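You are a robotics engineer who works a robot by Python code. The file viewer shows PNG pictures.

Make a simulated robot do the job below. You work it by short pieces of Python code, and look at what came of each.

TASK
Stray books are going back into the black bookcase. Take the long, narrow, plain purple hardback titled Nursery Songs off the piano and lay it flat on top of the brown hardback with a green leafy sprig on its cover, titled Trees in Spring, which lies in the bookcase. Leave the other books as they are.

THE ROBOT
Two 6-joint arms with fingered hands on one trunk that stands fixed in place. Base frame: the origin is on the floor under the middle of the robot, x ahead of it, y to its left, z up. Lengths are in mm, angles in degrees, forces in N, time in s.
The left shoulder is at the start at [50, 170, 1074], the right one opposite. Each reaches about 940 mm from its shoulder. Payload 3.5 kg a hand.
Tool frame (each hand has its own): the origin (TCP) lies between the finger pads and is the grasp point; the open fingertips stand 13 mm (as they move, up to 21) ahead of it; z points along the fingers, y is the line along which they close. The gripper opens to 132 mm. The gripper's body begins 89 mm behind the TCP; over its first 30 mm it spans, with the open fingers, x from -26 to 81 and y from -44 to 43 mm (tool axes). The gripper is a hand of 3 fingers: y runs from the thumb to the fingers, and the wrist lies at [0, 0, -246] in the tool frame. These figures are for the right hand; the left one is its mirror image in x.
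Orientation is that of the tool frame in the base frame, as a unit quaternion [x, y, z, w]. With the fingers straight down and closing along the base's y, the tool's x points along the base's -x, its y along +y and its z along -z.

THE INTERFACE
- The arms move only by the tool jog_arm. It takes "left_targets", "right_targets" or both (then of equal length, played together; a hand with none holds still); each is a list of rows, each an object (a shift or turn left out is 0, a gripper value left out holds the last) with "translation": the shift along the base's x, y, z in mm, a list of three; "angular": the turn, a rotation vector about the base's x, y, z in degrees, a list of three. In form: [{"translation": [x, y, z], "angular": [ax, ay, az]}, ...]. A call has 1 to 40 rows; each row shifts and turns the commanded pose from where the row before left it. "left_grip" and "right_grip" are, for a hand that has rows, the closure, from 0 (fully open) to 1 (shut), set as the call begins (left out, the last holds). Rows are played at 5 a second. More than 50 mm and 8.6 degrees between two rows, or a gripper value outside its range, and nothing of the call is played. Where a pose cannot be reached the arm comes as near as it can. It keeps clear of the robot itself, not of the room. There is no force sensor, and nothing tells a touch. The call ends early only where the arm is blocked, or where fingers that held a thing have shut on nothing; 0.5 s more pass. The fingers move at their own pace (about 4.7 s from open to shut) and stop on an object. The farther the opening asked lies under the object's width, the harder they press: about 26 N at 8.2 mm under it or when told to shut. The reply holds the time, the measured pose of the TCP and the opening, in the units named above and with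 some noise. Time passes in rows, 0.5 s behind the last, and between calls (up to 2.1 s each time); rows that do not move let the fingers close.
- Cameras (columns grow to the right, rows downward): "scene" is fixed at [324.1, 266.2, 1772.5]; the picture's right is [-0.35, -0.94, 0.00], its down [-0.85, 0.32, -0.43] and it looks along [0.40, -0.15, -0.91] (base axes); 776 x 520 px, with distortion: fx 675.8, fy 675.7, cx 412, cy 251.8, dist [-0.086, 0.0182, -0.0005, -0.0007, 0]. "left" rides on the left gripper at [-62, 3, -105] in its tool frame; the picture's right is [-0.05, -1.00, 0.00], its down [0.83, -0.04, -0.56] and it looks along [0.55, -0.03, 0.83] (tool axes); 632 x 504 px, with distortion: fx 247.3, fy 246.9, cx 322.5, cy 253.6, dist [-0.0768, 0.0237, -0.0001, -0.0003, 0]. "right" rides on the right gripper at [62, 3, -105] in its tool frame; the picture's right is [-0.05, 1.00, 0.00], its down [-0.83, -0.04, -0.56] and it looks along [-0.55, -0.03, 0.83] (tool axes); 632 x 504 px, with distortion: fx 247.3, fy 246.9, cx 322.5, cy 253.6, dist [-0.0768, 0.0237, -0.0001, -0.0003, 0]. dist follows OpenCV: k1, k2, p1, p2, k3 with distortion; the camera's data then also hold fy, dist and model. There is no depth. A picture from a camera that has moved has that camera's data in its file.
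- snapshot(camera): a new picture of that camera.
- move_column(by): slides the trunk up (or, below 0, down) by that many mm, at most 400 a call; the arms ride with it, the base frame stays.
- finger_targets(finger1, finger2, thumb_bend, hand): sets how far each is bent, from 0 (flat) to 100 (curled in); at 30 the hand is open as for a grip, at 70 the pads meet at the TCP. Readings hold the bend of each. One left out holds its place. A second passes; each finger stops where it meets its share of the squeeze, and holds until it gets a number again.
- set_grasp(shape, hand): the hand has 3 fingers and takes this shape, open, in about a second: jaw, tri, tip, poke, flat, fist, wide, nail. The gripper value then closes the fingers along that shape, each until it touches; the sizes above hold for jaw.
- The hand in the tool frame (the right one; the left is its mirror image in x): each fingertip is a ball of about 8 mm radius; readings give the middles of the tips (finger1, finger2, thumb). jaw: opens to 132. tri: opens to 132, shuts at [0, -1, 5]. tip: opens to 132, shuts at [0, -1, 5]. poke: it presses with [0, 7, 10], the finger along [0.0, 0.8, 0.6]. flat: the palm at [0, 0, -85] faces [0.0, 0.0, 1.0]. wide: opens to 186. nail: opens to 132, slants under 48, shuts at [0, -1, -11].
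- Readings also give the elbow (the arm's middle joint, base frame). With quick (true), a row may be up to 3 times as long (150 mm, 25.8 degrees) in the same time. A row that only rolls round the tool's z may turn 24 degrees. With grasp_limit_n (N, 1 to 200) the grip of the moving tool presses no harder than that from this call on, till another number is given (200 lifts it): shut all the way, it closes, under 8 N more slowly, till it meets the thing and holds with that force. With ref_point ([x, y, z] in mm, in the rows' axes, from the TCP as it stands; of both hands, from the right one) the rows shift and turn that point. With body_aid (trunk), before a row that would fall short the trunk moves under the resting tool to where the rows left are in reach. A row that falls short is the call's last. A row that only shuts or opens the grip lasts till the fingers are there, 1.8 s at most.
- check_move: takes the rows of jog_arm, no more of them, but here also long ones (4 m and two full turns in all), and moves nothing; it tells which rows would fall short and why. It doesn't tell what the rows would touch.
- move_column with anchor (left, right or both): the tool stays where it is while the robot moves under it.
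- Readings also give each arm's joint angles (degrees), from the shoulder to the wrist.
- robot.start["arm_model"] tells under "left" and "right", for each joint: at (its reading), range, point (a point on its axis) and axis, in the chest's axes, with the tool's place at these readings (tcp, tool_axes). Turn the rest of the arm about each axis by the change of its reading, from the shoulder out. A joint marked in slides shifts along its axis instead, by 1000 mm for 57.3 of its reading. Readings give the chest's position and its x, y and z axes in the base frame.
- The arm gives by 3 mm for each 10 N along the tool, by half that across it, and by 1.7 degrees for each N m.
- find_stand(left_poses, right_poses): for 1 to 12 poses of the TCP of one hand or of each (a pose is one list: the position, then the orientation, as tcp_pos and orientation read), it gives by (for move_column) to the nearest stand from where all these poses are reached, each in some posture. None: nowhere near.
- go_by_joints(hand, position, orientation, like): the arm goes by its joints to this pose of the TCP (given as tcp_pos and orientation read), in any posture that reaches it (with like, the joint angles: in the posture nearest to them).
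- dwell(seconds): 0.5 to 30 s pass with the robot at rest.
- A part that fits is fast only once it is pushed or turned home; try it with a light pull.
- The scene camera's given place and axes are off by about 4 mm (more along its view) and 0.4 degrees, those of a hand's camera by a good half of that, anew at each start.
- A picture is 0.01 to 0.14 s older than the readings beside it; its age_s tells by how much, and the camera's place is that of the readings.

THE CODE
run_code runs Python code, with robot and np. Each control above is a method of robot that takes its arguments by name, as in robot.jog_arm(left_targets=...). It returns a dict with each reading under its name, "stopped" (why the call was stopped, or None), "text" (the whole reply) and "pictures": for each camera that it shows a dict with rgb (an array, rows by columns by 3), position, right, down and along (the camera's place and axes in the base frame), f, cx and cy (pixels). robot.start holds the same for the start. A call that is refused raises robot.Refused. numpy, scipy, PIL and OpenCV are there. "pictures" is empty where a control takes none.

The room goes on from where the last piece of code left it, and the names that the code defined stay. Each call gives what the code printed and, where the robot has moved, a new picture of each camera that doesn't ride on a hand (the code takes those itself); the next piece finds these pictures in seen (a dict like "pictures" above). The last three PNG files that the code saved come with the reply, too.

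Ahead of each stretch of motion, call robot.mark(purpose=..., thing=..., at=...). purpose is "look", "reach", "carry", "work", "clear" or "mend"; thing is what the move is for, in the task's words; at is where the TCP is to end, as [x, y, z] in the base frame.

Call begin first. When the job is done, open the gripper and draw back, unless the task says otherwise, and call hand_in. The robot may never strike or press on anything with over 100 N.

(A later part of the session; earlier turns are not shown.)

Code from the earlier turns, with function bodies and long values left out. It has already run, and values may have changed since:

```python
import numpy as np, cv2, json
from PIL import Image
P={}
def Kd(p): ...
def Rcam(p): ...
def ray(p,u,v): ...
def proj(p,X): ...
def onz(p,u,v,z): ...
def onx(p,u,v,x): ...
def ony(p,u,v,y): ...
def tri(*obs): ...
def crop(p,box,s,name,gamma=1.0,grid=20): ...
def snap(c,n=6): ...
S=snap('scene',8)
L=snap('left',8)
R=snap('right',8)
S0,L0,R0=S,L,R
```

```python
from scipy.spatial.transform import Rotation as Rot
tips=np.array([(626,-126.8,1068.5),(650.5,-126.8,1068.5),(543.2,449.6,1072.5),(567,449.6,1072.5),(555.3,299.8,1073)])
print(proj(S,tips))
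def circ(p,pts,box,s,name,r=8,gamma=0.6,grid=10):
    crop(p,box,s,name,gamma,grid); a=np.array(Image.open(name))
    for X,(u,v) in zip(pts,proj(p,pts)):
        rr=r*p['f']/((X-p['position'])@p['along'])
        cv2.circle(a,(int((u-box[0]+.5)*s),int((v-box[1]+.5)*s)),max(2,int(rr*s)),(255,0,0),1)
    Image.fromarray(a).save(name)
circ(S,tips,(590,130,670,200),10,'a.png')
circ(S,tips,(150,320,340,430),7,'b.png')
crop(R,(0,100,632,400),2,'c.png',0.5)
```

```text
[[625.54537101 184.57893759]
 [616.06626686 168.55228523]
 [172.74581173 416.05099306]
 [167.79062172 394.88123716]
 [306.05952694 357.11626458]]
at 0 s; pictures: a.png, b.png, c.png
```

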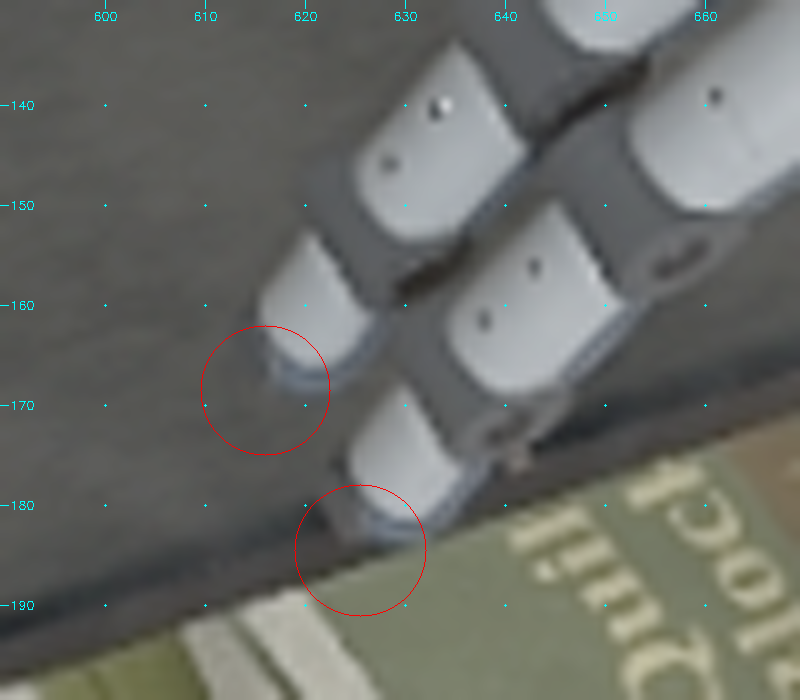

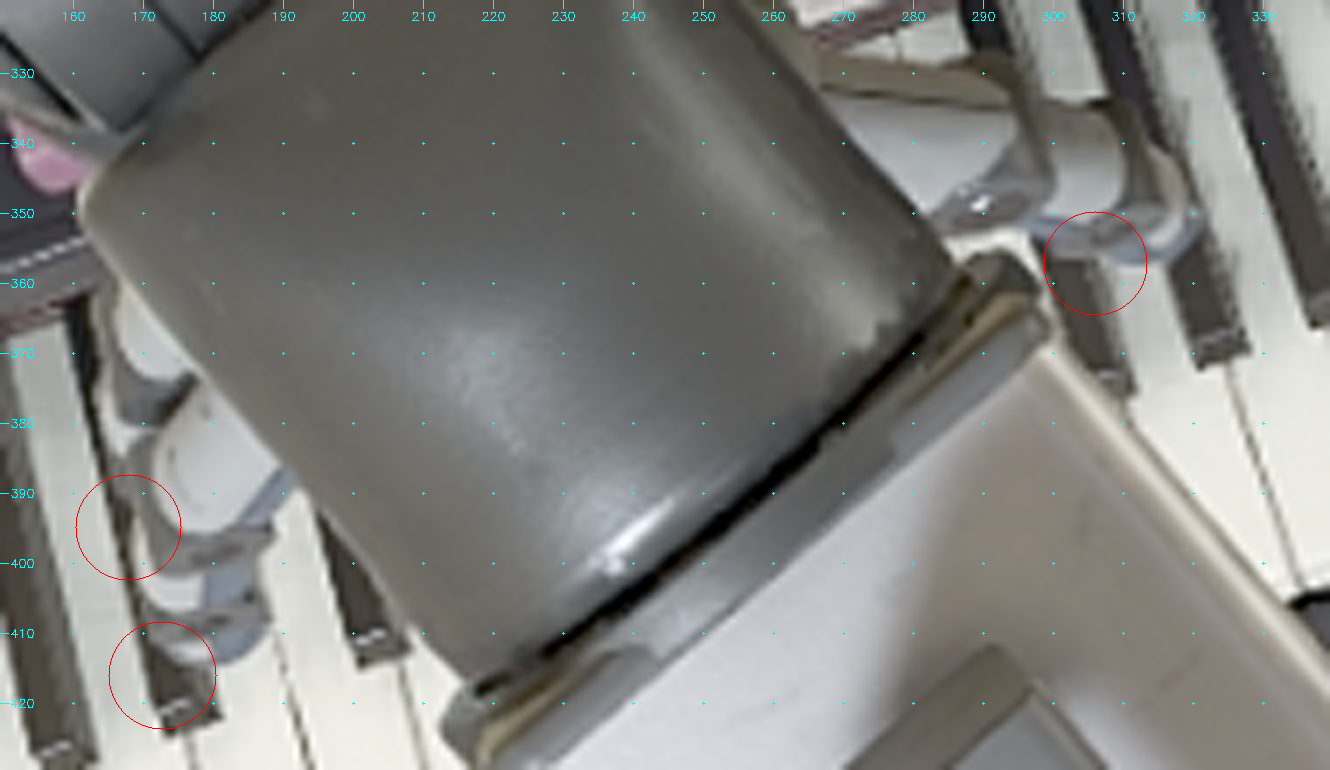

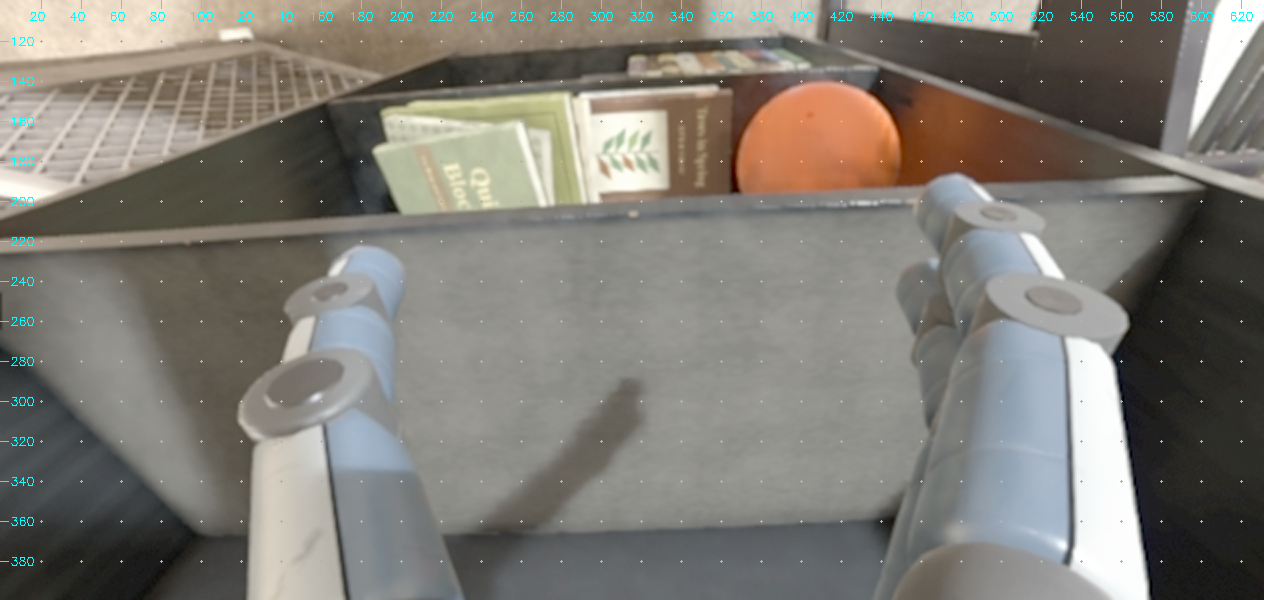

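```python
from scipy.optimize import least_squares
def corr(p,d):
    q=dict(p); M=Rcam(p)
    q['position']=np.array(p['position'])+M.T@d[:3]
    M2=Rot.from_rotvec(np.radians(d[3:])).as_matrix().T@M
    q['right'],q['down'],q['along']=M2
    return q
views={'S0':('scene',S0),'L0':('left',L0),'R0':('right',R0)}
feat={}
for n,a,b in [('panel front',(563.5,266.5),(332.5,155)),('panel back',(543,227),(334,193.5)),('brown FL top',(530.5,288),(365.5,145)),
 ('chip1',(641.3,175.3),(316,206.5)),('bowl dot',(504,277),(404.5,157)),('green FL',(649,228),(257.5,161)),
 ('olive FL',(625,252),(282,147)),('white low FL',(534,293.5),(358,142.5)),('white low FR',(607,268),(289.5,146)),('redleaf',(582.5,227),(301.5,183.5)),('redleaf2',(571.5,233),(313.5,181)),
 ('foot1',(405.5,456),(424,81.5)),('foot2',(417,451.5),(415,81.5))]:
    feat[n]={'S0':a,'R0':b}
for n,a,b in [('grey corner',(360.2,290),(493,24.5)),('grey shadow edge',(290.7,314),(388,17)),('key corner',(379,387.5),(414,134)),('black key last',(340,362.5),(392,93.5)),('black key 2',(324,368.5),(374,92.5))]:
    feat[n]={'S0':a,'L0':b}
known=[('S0',tips[0],(630.5,177.3)),('S0',tips[1],(621.5,162)),('S0',tips[2],(179.5,407)),('S0',tips[4],(313,349.5))]
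cams=['scene','left','right']
def BA(verbose=True):
    names=list(feat); vn=[v for v in views if views[v][0]!='scene']
    X0=[tri(*[(views[v][1],*uv) for v,uv in feat[n].items()])[0] for n in names]
    nv=len(vn)
    def unpack(x):
        D={c:x[6*i:6*i+6] for i,c in enumerate(cams)}
        E={v:x[18+6*i:24+6*i] for i,v in enumerate(vn)}
        V={v:corr(views[v][1],D[views[v][0]]+E.get(v,0)) for v in views}
        return D,E,V,x[18+6*nv:].reshape(-1,3)
    def f(x):
        D,E,V,X=unpack(x); r=[]
        r+=list(D['scene']/np.array([4,4,6,.4,.4,.4]))
        for c in cams[1:]: r+=list(D[c]/np.array([2.2,2.2,3,.22,.22,.22]))
        for v in vn: r+=list(E[v]/np.array([.5,.5,.5,.08,.08,.08]))
        for n,Xn in zip(names,X):
            for v,uv in feat[n].items(): r+=list((proj(V[v],Xn)[0]-uv)/0.6)
        for v,Xk,uv in known: r+=list((proj(V[v],Xk)[0]-uv)/(1.0 if v[0]=='S' else 1.5))
        return np.array(r)
    s=least_squares(f,np.r_[np.zeros(18+6*nv),np.ravel(X0)],loss='soft_l1')
    D,E,V,X=unpack(s.x)
    if verbose:
        for c in D: print(c,D[c].round(2))
        for n,Xn in zip(names,X): print(n,Xn.round(1),{v:(proj(V[v],Xn)[0]-uv).round(1).tolist() for v,uv in feat[n].items()})
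        for v,Xk,uv in known: print(v,(proj(V[v],Xk)[0]-uv).round(1))
    return D,V,dict(zip(names,X))
D,V,X=BA()
tipsR=np.array([(626,-126.8,1068.5),(650.5,-126.8,1068.5),(638.4,-275.5,1069)])
circ(V['R0'],tipsR,(140,170,520,290),4,'a.png')
circ(V['L0'],tips[2:],(120,170,520,290),4,'b.png')
```

```text
scene [-3.66  2.45 -2.51 -0.44 -0.21 -0.04]
left [-0.05  0.37  1.27 -0.03 -0.05  0.06]
right [ 0.76  1.15  1.32 -0.07  0.08 -0.02]
panel front [ 703.6 -180.1  586.4] {'S0': [-0.1, -0.1], 'R0': [-0.0, -0.2]}
panel back [ 794.9 -179.2  587. ] {'S0': [-0.1, -0.3], 'R0': [-0.0, -0.4]}
brown FL top [ 687.4 -104.1  579.4] {'S0': [0.1, 0.2], 'R0': [0.1, 0.2]}
chip1 [ 673.2 -207.7  954. ] {'S0': [0.0, 0.1], 'R0': [0.0, 0.1]}
bowl dot [695.9 -40.2 670.3] {'S0': [-0.0, -0.1], 'R0': [-0.0, -0.1]}
green FL [ 689.3 -331.1  671.2] {'S0': [0.1, 0.1], 'R0': [0.1, 0.1]}
olive FL [ 673.4 -285.1  631.8] {'S0': [0.3, 0.3], 'R0': [0.2, 0.5]}
white low FL [ 686.4 -117.   542.8] {'S0': [-0.1, -0.2], 'R0': [-0.1, -0.2]}
white low FR [ 688.3 -283.8  527.7] {'S0': [-0.2, -0.2], 'R0': [-0.1, -0.3]}
redleaf [ 770.8 -258.1  575. ] {'S0': [0.1, 0.1], 'R0': [0.0, 0.2]}
redleaf2 [ 763.3 -227.6  584. ] {'S0': [0.1, 0.1], 'R0': [0.0, 0.1]}
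foot1 [554.8 206.6  19.3] {'S0': [-0.1, -0.1], 'R0': [-0.1, -0.2]}
foot2 [555.4 174.6  10.5] {'S0': [0.2, 0.2], 'R0': [0.1, 0.3]}
grey corner [682.3 217.6 871.2] {'S0': [0.0, -0.0], 'L0': [-0.0, 0.0]}
grey shadow edge [679.8 321.2 877.9] {'S0': [0.0, -0.1], 'L0': [-0.1, 0.0]}
key corner [567.7 234.5 761.6] {'S0': [0.3, -1.6], 'L0': [-1.1, 0.3]}
black key last [620.7 279.4 769.3] {'S0': [-0.2, 0.4], 'L0': [0.3, -0.1]}
black key 2 [620.2 305.2 769.6] {'S0': [-0.2, 0.4], 'L0': [0.3, -0.2]}
S0 [0.1 0.4]
S0 [-0.3 -0.3]
S0 [0.4 0.5]
S0 [-0.7 -0.4]
at 0 s; pictures: a.png, b.png
```

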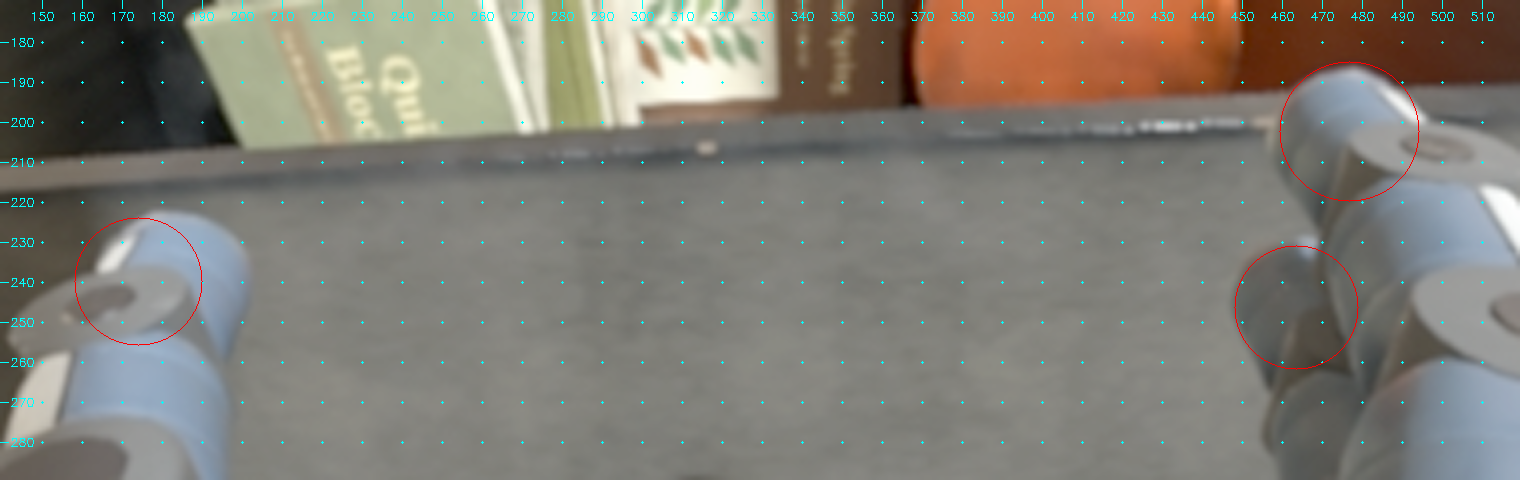

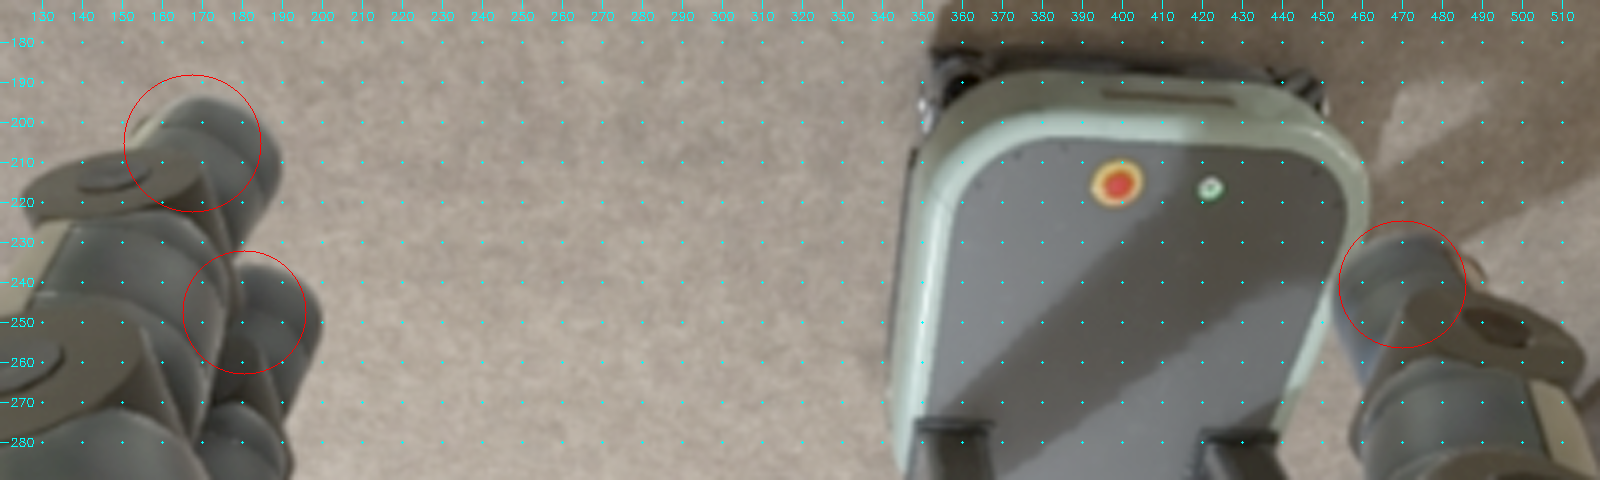

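```python
known+= [('R0',tipsR[0],(478.5,204)),('R0',tipsR[1],(464.5,246.5)),('R0',tipsR[2],(182,239.5)),('L0',tips[3],(171,211.5)),('L0',tips[2],(183.5,251)),('L0',tips[4],(472,245))]
feat['key corner']={'S0':(378.5,386),'L0':(414,134)}
D,V,X=BA()
S,L,R=V['S0'],V['L0'],V['R0']
for z in [880,890,900]:
    print(z,[onz(S,*a,z).round(0) for a in [(339.7,199.2),(366,269),(151,338),(198,246)]])
for z in [860,870]:
    print('piano',z,[onz(S,*a,z).round(0) for a in [(368,259),(380,254.5),(146,334),(0,383),(331,128),(245,220.5),(272,195),(104,318),(110,277)]])
print('shelf above',[onz(R,*a,958).round(0) for a in [(603,194),(0,226),(100,367),(448,359)]])
print('shelf front',[onx(S,*a,672).round(0) for a in [(454,240),(453,246),(443,334),(744,223),(470,113),(469,122),(436,389),(427,399)]])
print('lattice',[onz(R,*a,0).round(0) for a in [(125,120),(190,138),(110,118)]])
```

```text
scene [-4.4   2.2  -2.77 -0.45 -0.15  0.  ]
left [-1.13 -1.78  0.81 -0.06 -0.1   0.09]
right [-1.44  1.01 -1.29 -0.17  0.08 -0.05]
panel front [ 704.6 -182.2  581.9] {'S0': [-0.1, -0.1], 'R0': [-0.0, -0.1]}
panel back [ 796.4 -181.4  582.8] {'S0': [-0.1, -0.4], 'R0': [-0.0, -0.6]}
brown FL top [ 688.  -105.6  575.9] {'S0': [0.1, 0.2], 'R0': [0.1, 0.3]}
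chip1 [ 674.6 -210.3  950.2] {'S0': [0.0, 0.1], 'R0': [0.0, 0.1]}
bowl dot [696.2 -41.1 668.2] {'S0': [-0.0, -0.0], 'R0': [-0.0, -0.0]}
green FL [ 691.3 -336.3  662.7] {'S0': [0.2, 0.2], 'R0': [0.1, 0.2]}
olive FL [ 674.8 -288.9  624.9] {'S0': [0.4, 0.4], 'R0': [0.2, 0.6]}
white low FL [ 687.  -118.6  539.1] {'S0': [-0.1, -0.1], 'R0': [-0.1, -0.2]}
white low FR [ 689.6 -287.4  520.8] {'S0': [-0.2, -0.2], 'R0': [-0.1, -0.2]}
redleaf [ 772.8 -261.4  568.9] {'S0': [0.0, 0.0], 'R0': [0.0, 0.1]}
redleaf2 [ 765.  -230.4  578.6] {'S0': [0.0, 0.0], 'R0': [0.0, 0.0]}
foot1 [555.1 206.   15. ] {'S0': [-0.1, -0.1], 'R0': [-0.1, -0.2]}
foot2 [555.6 173.9   5.8] {'S0': [0.1, 0.2], 'R0': [0.1, 0.3]}
grey corner [684.7 217.  866.4] {'S0': [0.0, -0.4], 'L0': [-0.1, 0.1]}
grey shadow edge [682.9 321.4 870.9] {'S0': [0.1, -0.2], 'L0': [-0.1, 0.1]}
key corner [569.4 234.9 759.8] {'S0': [0.3, -0.7], 'L0': [-0.6, 0.3]}
black key last [622.5 279.4 763.1] {'S0': [-0.2, 0.4], 'L0': [0.3, -0.2]}
black key 2 [622.1 305.5 763.1] {'S0': [-0.3, 0.5], 'L0': [0.5, -0.2]}
S0 [-0.1  0.3]
S0 [-0.5 -0.4]
S0 [0.6 0.8]
S0 [-0.5 -0.3]
R0 [-0.4 -0.6]
R0 [0.4 0. ]
R0 [-0.8  0.3]
L0 [-0.3 -1.4]
L0 [-0.   0.9]
L0 [ 0.1 -0.3]
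880 [array([829., 199., 880.]), array([707., 200., 880.]), array([714., 515., 880.]), array([829., 420., 880.])]
890 [array([824., 200., 890.]), array([702., 200., 890.]), array([709., 513., 890.]), array([824., 418., 890.])]
900 [array([818., 201., 900.]), array([698., 201., 900.]), array([705., 510., 900.]), array([818., 417., 900.])]
piano 860 [array([729., 190., 860.]), array([730., 171., 860.]), array([731., 526., 860.]), array([732., 741., 860.]), array([972., 170., 860.]), array([857., 345., 860.]), array([885., 294., 860.]), array([776., 580., 860.]), array([838., 560., 860.])]
piano 870 [array([725., 191., 870.]), array([726., 172., 870.]), array([726., 524., 870.]), array([728., 736., 870.]), array([965., 171., 870.]), array([851., 344., 870.]), array([879., 294., 870.]), array([772., 577., 870.]), array([832., 557., 870.])]
shelf above [array([670.,  69., 958.]), array([ 673., -543.,  958.]), array([ 936., -592.,  958.]), array([935., -20., 958.])]
shelf front [array([672.,  81., 956.]), array([672.,  82., 938.]), array([672.,  80., 543.]), array([ 672., -602.,  536.]), array([ 672.,   81., 1239.]), array([ 672.,   81., 1224.]), array([672.,  79.,  92.]), array([672., 102.,  13.])]
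lattice [array([  620., -1066.,     0.]), array([ 714., -800.,    0.]), array([  607., -1129.,     0.])]
at 0 s; pictures: none, as the robot has not moved
```

```python
from scipy.spatial.transform import Slerp
def Rz(a): return Rot.from_euler('z',a,degrees=True)
def Rx(a): return Rot.from_euler('x',a,degrees=True)
def Ry(a): return Rot.from_euler('y',a,degrees=True)
Rdown=Rot.from_quat([0,1,0,0])
def Rgrasp(th,psi,phi):
    # fingers on the far side, wrist leaning to -y by th, to -x by phi, yaw psi
    return Rz(psi)*Ry(-phi)*Rx(th)*Rz(-90)*Rdown
def wrist(p,Rr): return np.array(p)+Rr.apply([0,0,-246])
Rg=Rgrasp(25,-8,1.5)
print(Rg.as_matrix().round(2), wrist((765,341,879),Rg), np.linalg.norm(wrist((765,341,879),Rg)-[50,170,1074]))
state=dict(robot.start)
def pose(h): return np.array(state[h+'_tcp_pos'],float),Rot.from_quat(state[h+'_orientation'])
def ease(n):
    t=np.arange(1,n+1)-.5; k=max(1.,min(4.,n/3)); v=np.minimum(1,np.minimum(t,n-t)/k); return np.cumsum(v)/v.sum()
def to_rows(p0,R0_,ps,Rs):
    rows=[]
    for p,Rr in zip(ps,Rs):
        rows.append({'translation':[float(a) for a in p-p0],'angular':[float(a) for a in np.degrees((Rr*R0_.inv()).as_rotvec())]}); p0,R0_=p,Rr
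    return rows
def line(p0,Ra,p1,Rb,n):
    s=ease(n); sl=Slerp([0,1],Rot.concatenate([Ra,Rb]))
    return to_rows(p0,Ra,[p0+(np.array(p1)-p0)*a for a in s],[sl(min(a,1.)) for a in s])
def show(r):
    state.update({k:v for k,v in r.items() if k!='pictures'}); print(r['text'])
pl,Rl=pose('left'); pr,Rr_=pose('right')
rl=line(pl,Rl,(645,350,975),Rg,17); rr=line(pr,Rr_,(450,-470,1072),Rz(25)*Rdown,17)
print(max(np.linalg.norm(r['angular']) for r in rl))
print(robot.check_move(left_targets=rl,right_targets=rr)['text'])
print(robot.check_move(left_targets=rl+line(np.array((645,350,975.)),Rg,(762,341,925),Rg,6)+line(np.array((762,341,925.)),Rg,(765,341,879),Rg,4))['text'])
Rt=Rz(-90)*Rg
print(robot.find_stand(left_poses=[[740,-198,592]+list(Rt.as_quat())])['text'])
```

```text
[[ 0.12  0.99  0.08]
 [ 0.9  -0.14  0.42]
 [ 0.42  0.03 -0.91]] [ 744.75159679  238.85992044 1101.87531563] 698.7120316059428
7.701052932870359
right hand would fall short: row 12 (row 12: joint 5 at its end (1 is at the shoulder); short by 9.0 mm and 1.0 degrees; the last pose is in reach with the trunk moved by 50.0 mm; with body_aid the robot looks for a place from which the rows are in reach)
left fingertips at the last pose, as now bent (base frame): [[717.0, 331.0, 968.0], [720.0, 353.0, 978.0], [571.0, 362.0, 971.0]]
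right fingertips at the last pose, as now bent (base frame): [[408.0, -408.0, 1068.0], [430.0, -398.0, 1068.0], [482.0, -538.0, 1069.0]]
every row is in reach
left fingertips at the last pose, as now bent (base frame): [[837.0, 322.0, 872.0], [839.0, 344.0, 882.0], [690.0, 353.0, 875.0]]
by: None
at 0 s; pictures: scene
```

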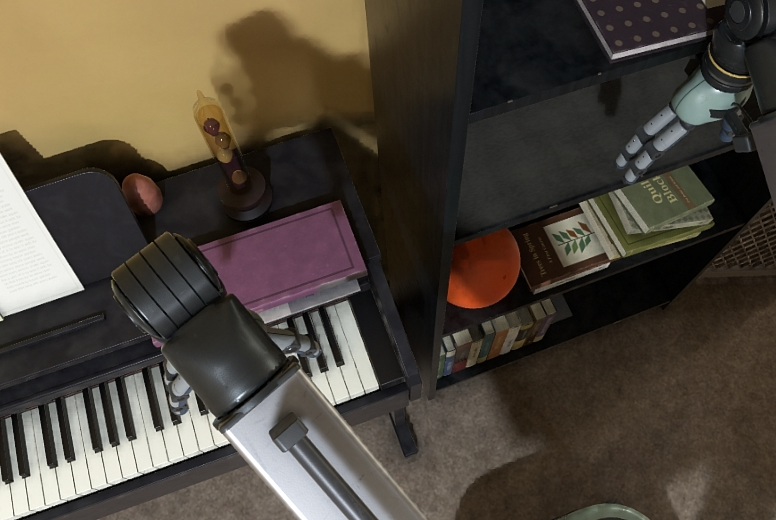

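```python
AM=robot.start['arm_model']
def FK(h,q,H):
    m=AM[h]; Rm=Rot.identity(); t=np.zeros(3); pts=[]
    for i in range(7):
        ax=np.array(m['axis'][i]); pt=np.array(m['point'][i]); d=q[i]-m['at'][i]
        if np.linalg.norm(ax)>0:
            if m['slides'][i]: t=t+Rm.apply(ax*d*1000/57.3)
            else:
                r=Rot.from_rotvec(ax*np.radians(d)); t=t+Rm.apply(pt-r.apply(pt)); Rm=Rm*r
        pts.append(Rm.apply(pt)+t+[0,0,H])
    return Rm.apply(m['tcp'])+t+[0,0,H], Rm*Rot.from_matrix(np.array(m['tool_axes']).T), pts
def IK(h,p,Rr,H,q0=None):
    q0=np.array(AM[h]['at'] if q0 is None else q0,float)
    def f(q):
        a,b,_=FK(h,q,H); return np.r_[a-p,200*(b*Rr.inv()).as_rotvec(),q[2]]
    return least_squares(f,q0).x
qg=IK('left',np.array((765,341,879)),Rg,1074); print(qg.round(1))
for H in (950,880,820): print(H,IK('left',np.array((740,-198,592)),Rt,H,qg).round(1))
for p in [(700,-198,592),(740,-50,592),(740,50,592),(780,0,592)]:
    print(p,robot.find_stand(left_poses=[list(p)+list(Rt.as_quat())])['text'])
print(robot.find_stand(left_poses=[[740,-198,592]+list(Rt.as_quat())],right_poses=[[450,-470,780]+list((Rz(25)*Rdown).as_quat())])['text'])
rr=line(pr,Rr_,(450,-470,1020),Rz(25)*Rdown,17)
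print(robot.check_move(left_targets=rl,right_targets=rr)['text'])
```

```text
[  5.7  92.2  -0.   16.  -24.  -85.  -12.8]
950 [-30.6  78.8  -0.   15.8  -9.8 -55.4 -63.2]
880 [-30.6  84.5  -0.   15.3  -9.2 -61.  -64.3]
820 [-30.6  89.5  -0.   15.1  -8.8 -66.  -65.2]
(700, -198, 592) by: -200.0
(740, -50, 592) by: -200.0
(740, 50, 592) by: -200.0
(780, 0, 592) by: -200.0
by: None
every row is in reach
left fingertips at the last pose, as now bent (base frame): [[717.0, 331.0, 968.0], [720.0, 353.0, 978.0], [571.0, 362.0, 971.0]]
right fingertips at the last pose, as now bent (base frame): [[408.0, -408.0, 1016.0], [430.0, -398.0, 1016.0], [482.0, -538.0, 1017.0]]
at 0 s; pictures: scene
```

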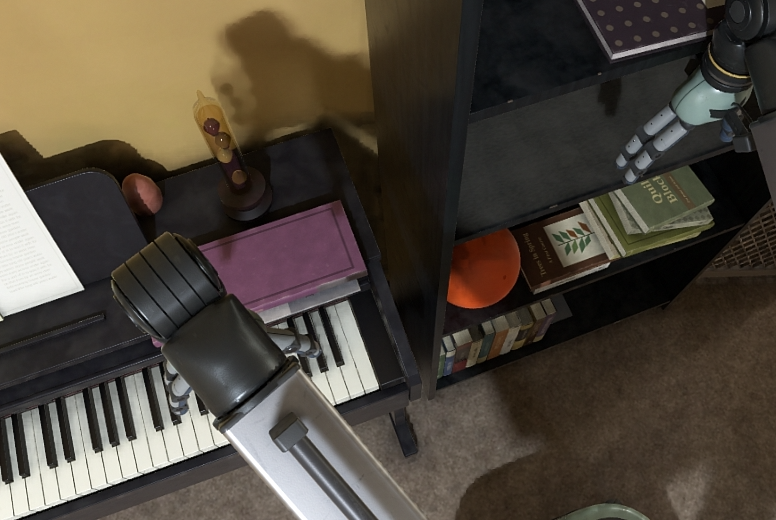

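```python
robot.mark(purpose='reach',thing='purple hardback Nursery Songs',at=[765,341,879])
r=robot.jog_arm(left_targets=rl,right_targets=rr); show(r)
S1=snap('scene');L1=snap('left');R1=snap('right')
crop(L1,(0,0,632,504),2,'a.png',0.7,0); crop(R1,(0,0,632,504),2,'b.png',0.7,0)
```

```text
clock: 4.7
left_tcp_pos: [643.3, 350.5, 975.3]
left_orientation: [0.735, 0.643, 0.172, -0.132]
left_width: 132.0
left_shape: jaw
left_bend: [30.0, 30.0, 30.0]
left_fingertips: [[-11.6, 74.7, 4.6], [12.1, 74.6, 4.3], [-0.2, -75.5, 3.9]]
left_joint angles: [7.8, 102.2, 0.0, 9.9, -23.7, -93.2, -18.7]
left_elbow: [528.0, 234.0, 1178.6]
right_tcp_pos: [450.5, -470.0, 1020.8]
right_orientation: [-0.213, 0.977, 0.001, 0.001]
right_width: 132.1
right_shape: jaw
right_bend: [30.0, 30.0, 30.0]
right_fingertips: [[12.4, 74.0, 4.3], [-12.6, 74.1, 4.9], [-0.3, -74.4, 3.2]]
right_joint angles: [36.9, 111.3, 0.0, 6.6, 0.1, -111.2, -151.4]
right_elbow: [375.8, -412.5, 1230.4]
left joints allow a turn about the tool's z of: [150.0, -190.0]
right joints allow a turn about the tool's z of: [320.0, -20.0]
trunk travel left (down, up): [-559.0, 151.0]
chest position: [-0.6, -0.0, 1073.9]
chest axes: [[1.0, 0.0, -0.0001], [0.0, 1.0, 0.0002], [0.0001, -0.0002, 1.0]]
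at 5 s; pictures: scene, a.png, b.png
```

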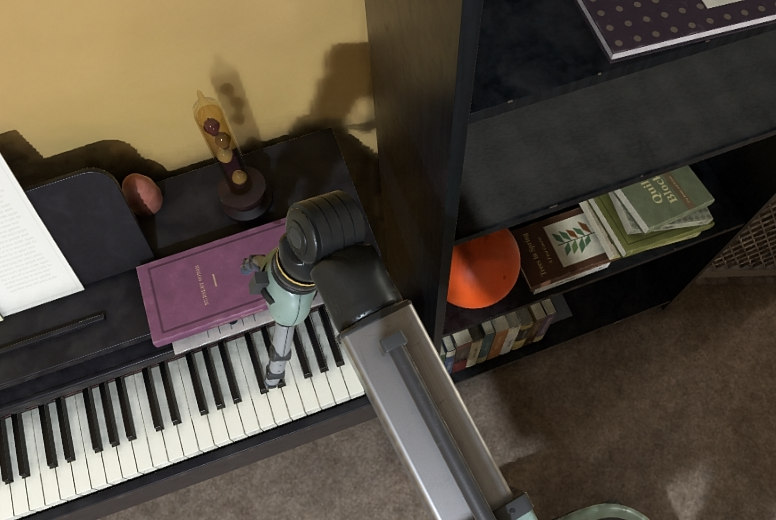

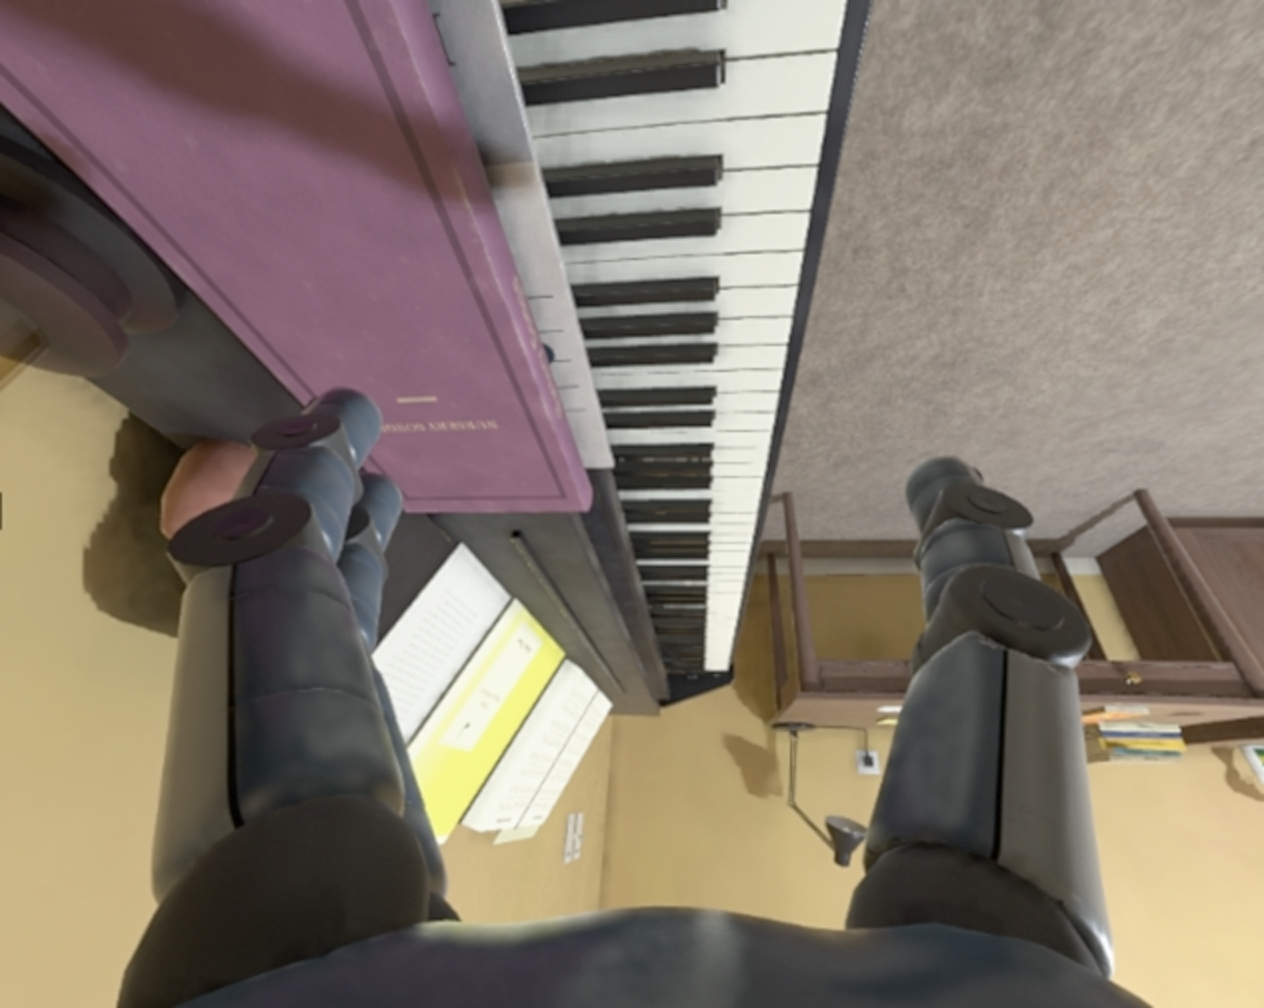

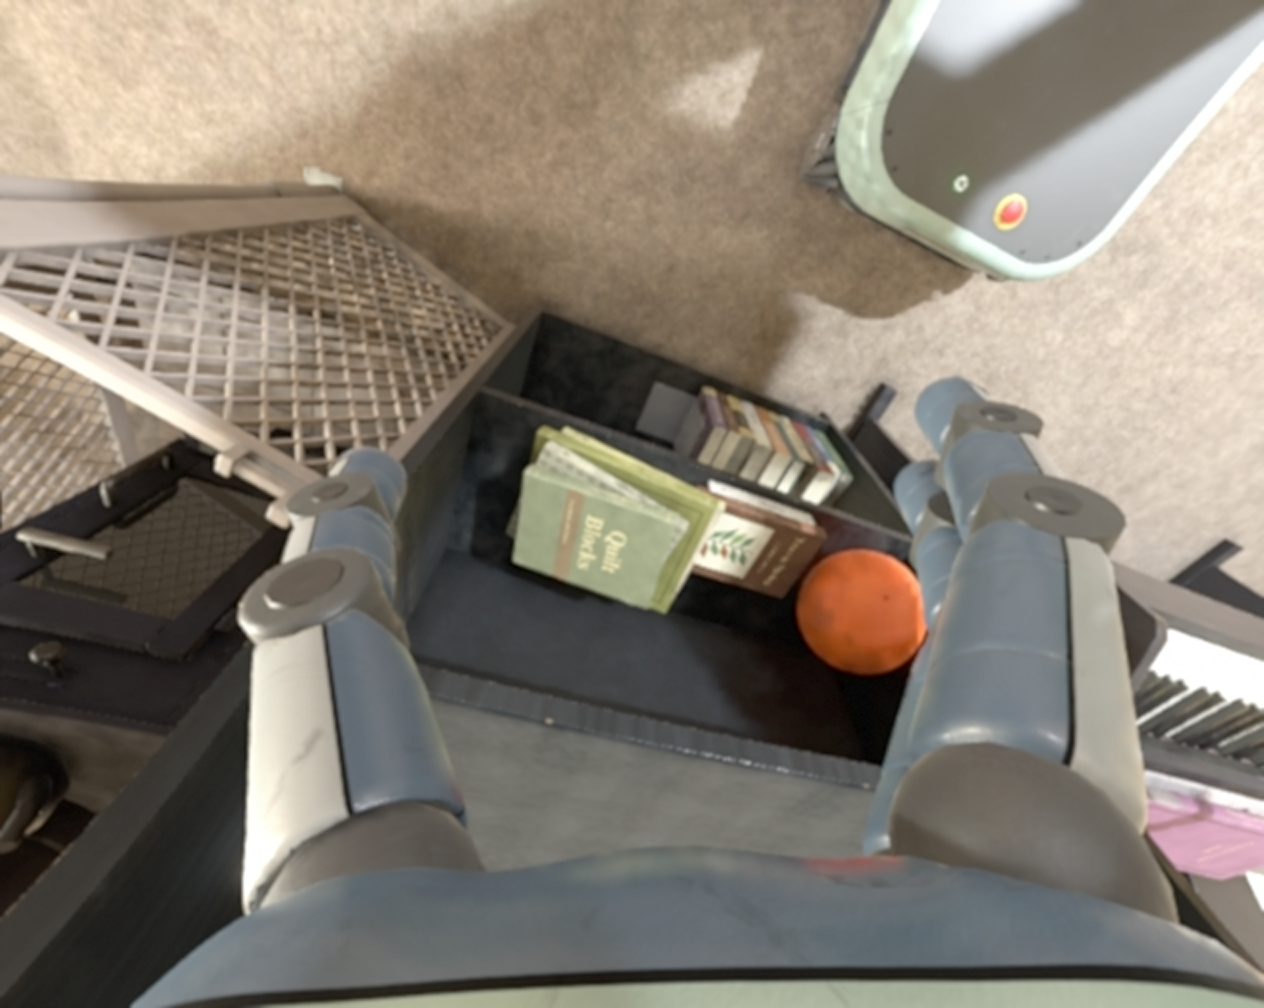

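```python
crop(S1,(120,230,290,370),8,'a.png',0.6,10)
crop(L1,(170,130,330,280),8,'b.png',0.7,10)
crop(R1,(310,210,480,350),8,'c.png',0.6,10)
```

```text
at 5 s; pictures: a.png, b.png, c.png
```

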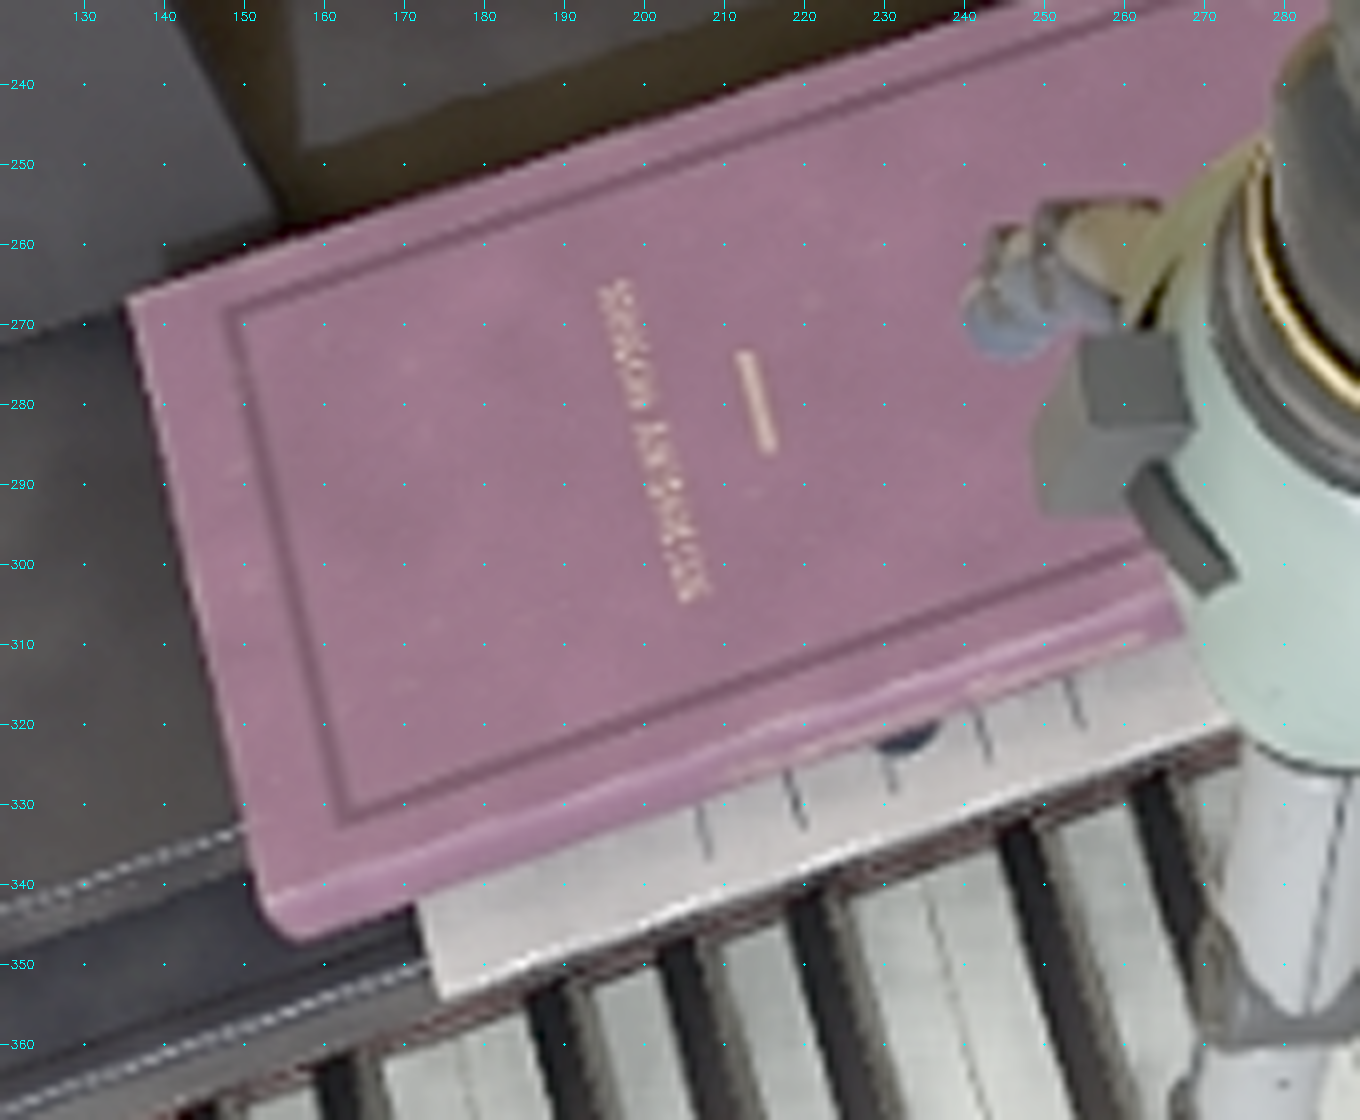

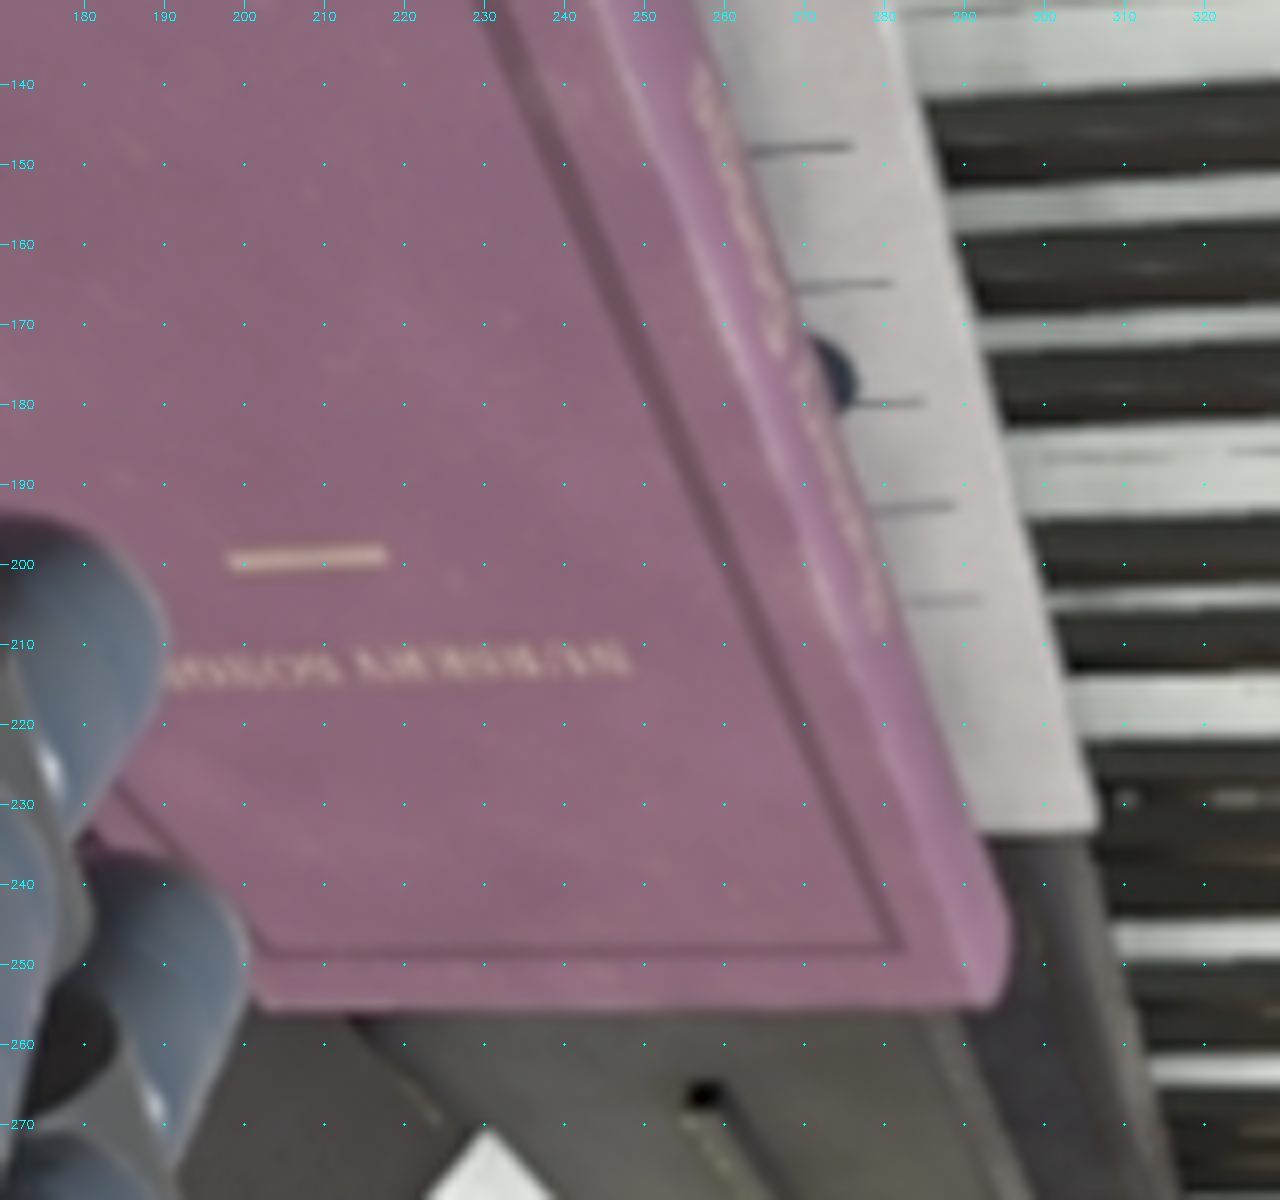

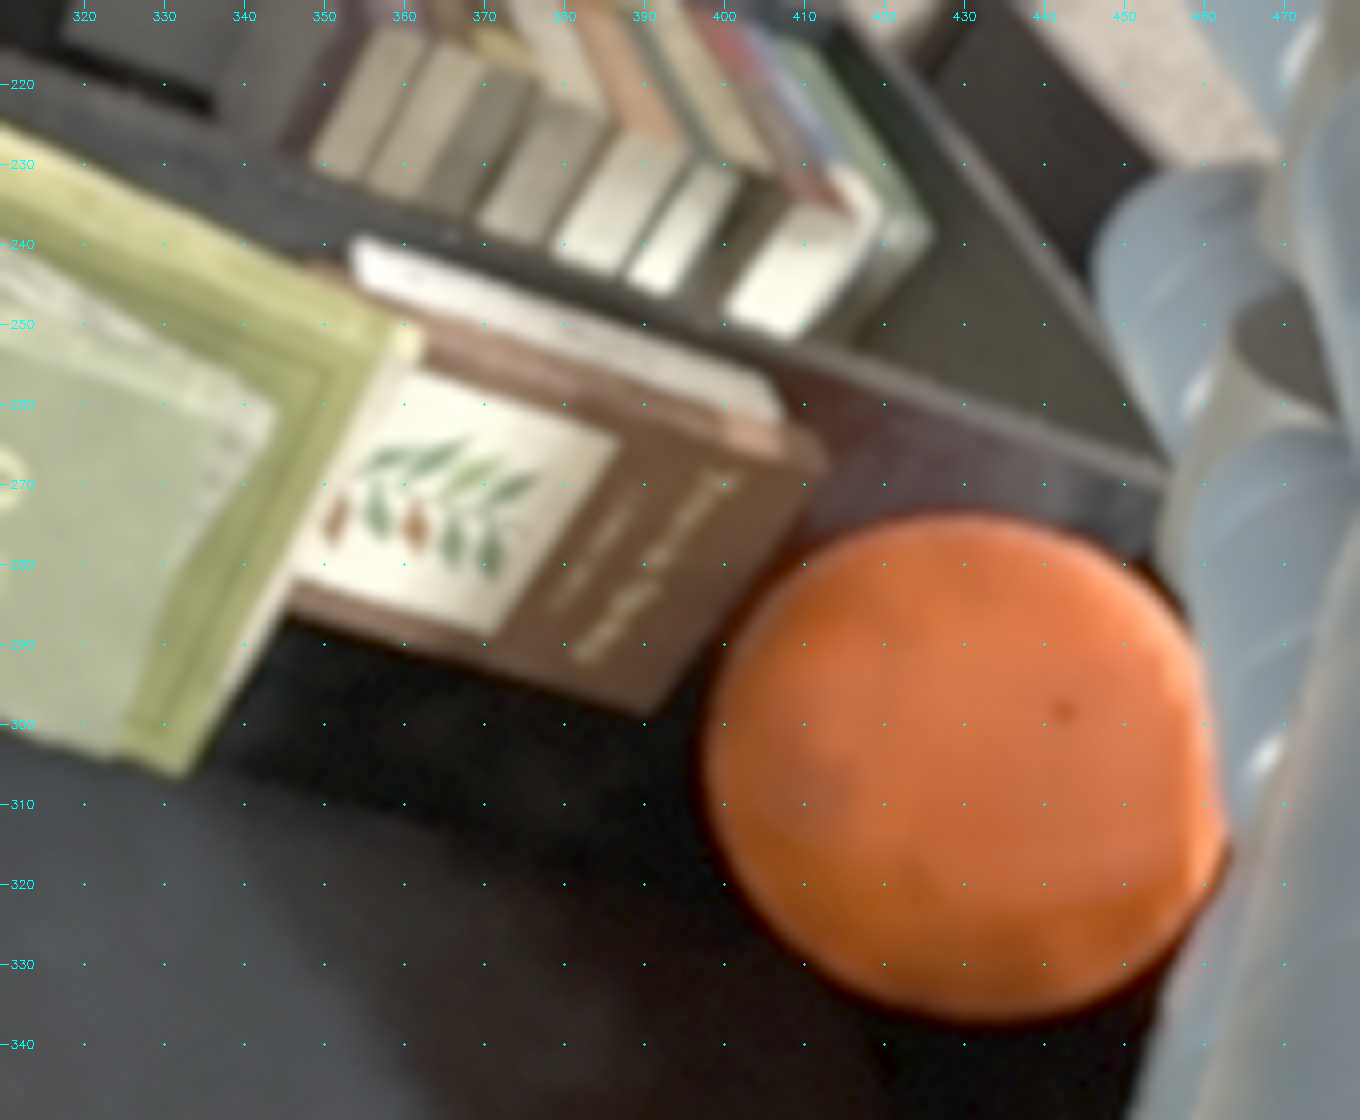

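```python
crop(S1,(490,185,660,305),8,'d.png',0.6,10)
crop(L1,(0,0,380,220),4,'e.png',0.6,20)
crop(R0,(270,130,400,215),10,'f.png',0.8,10)
```

```text
at 5 s; pictures: d.png, e.png, f.png
```

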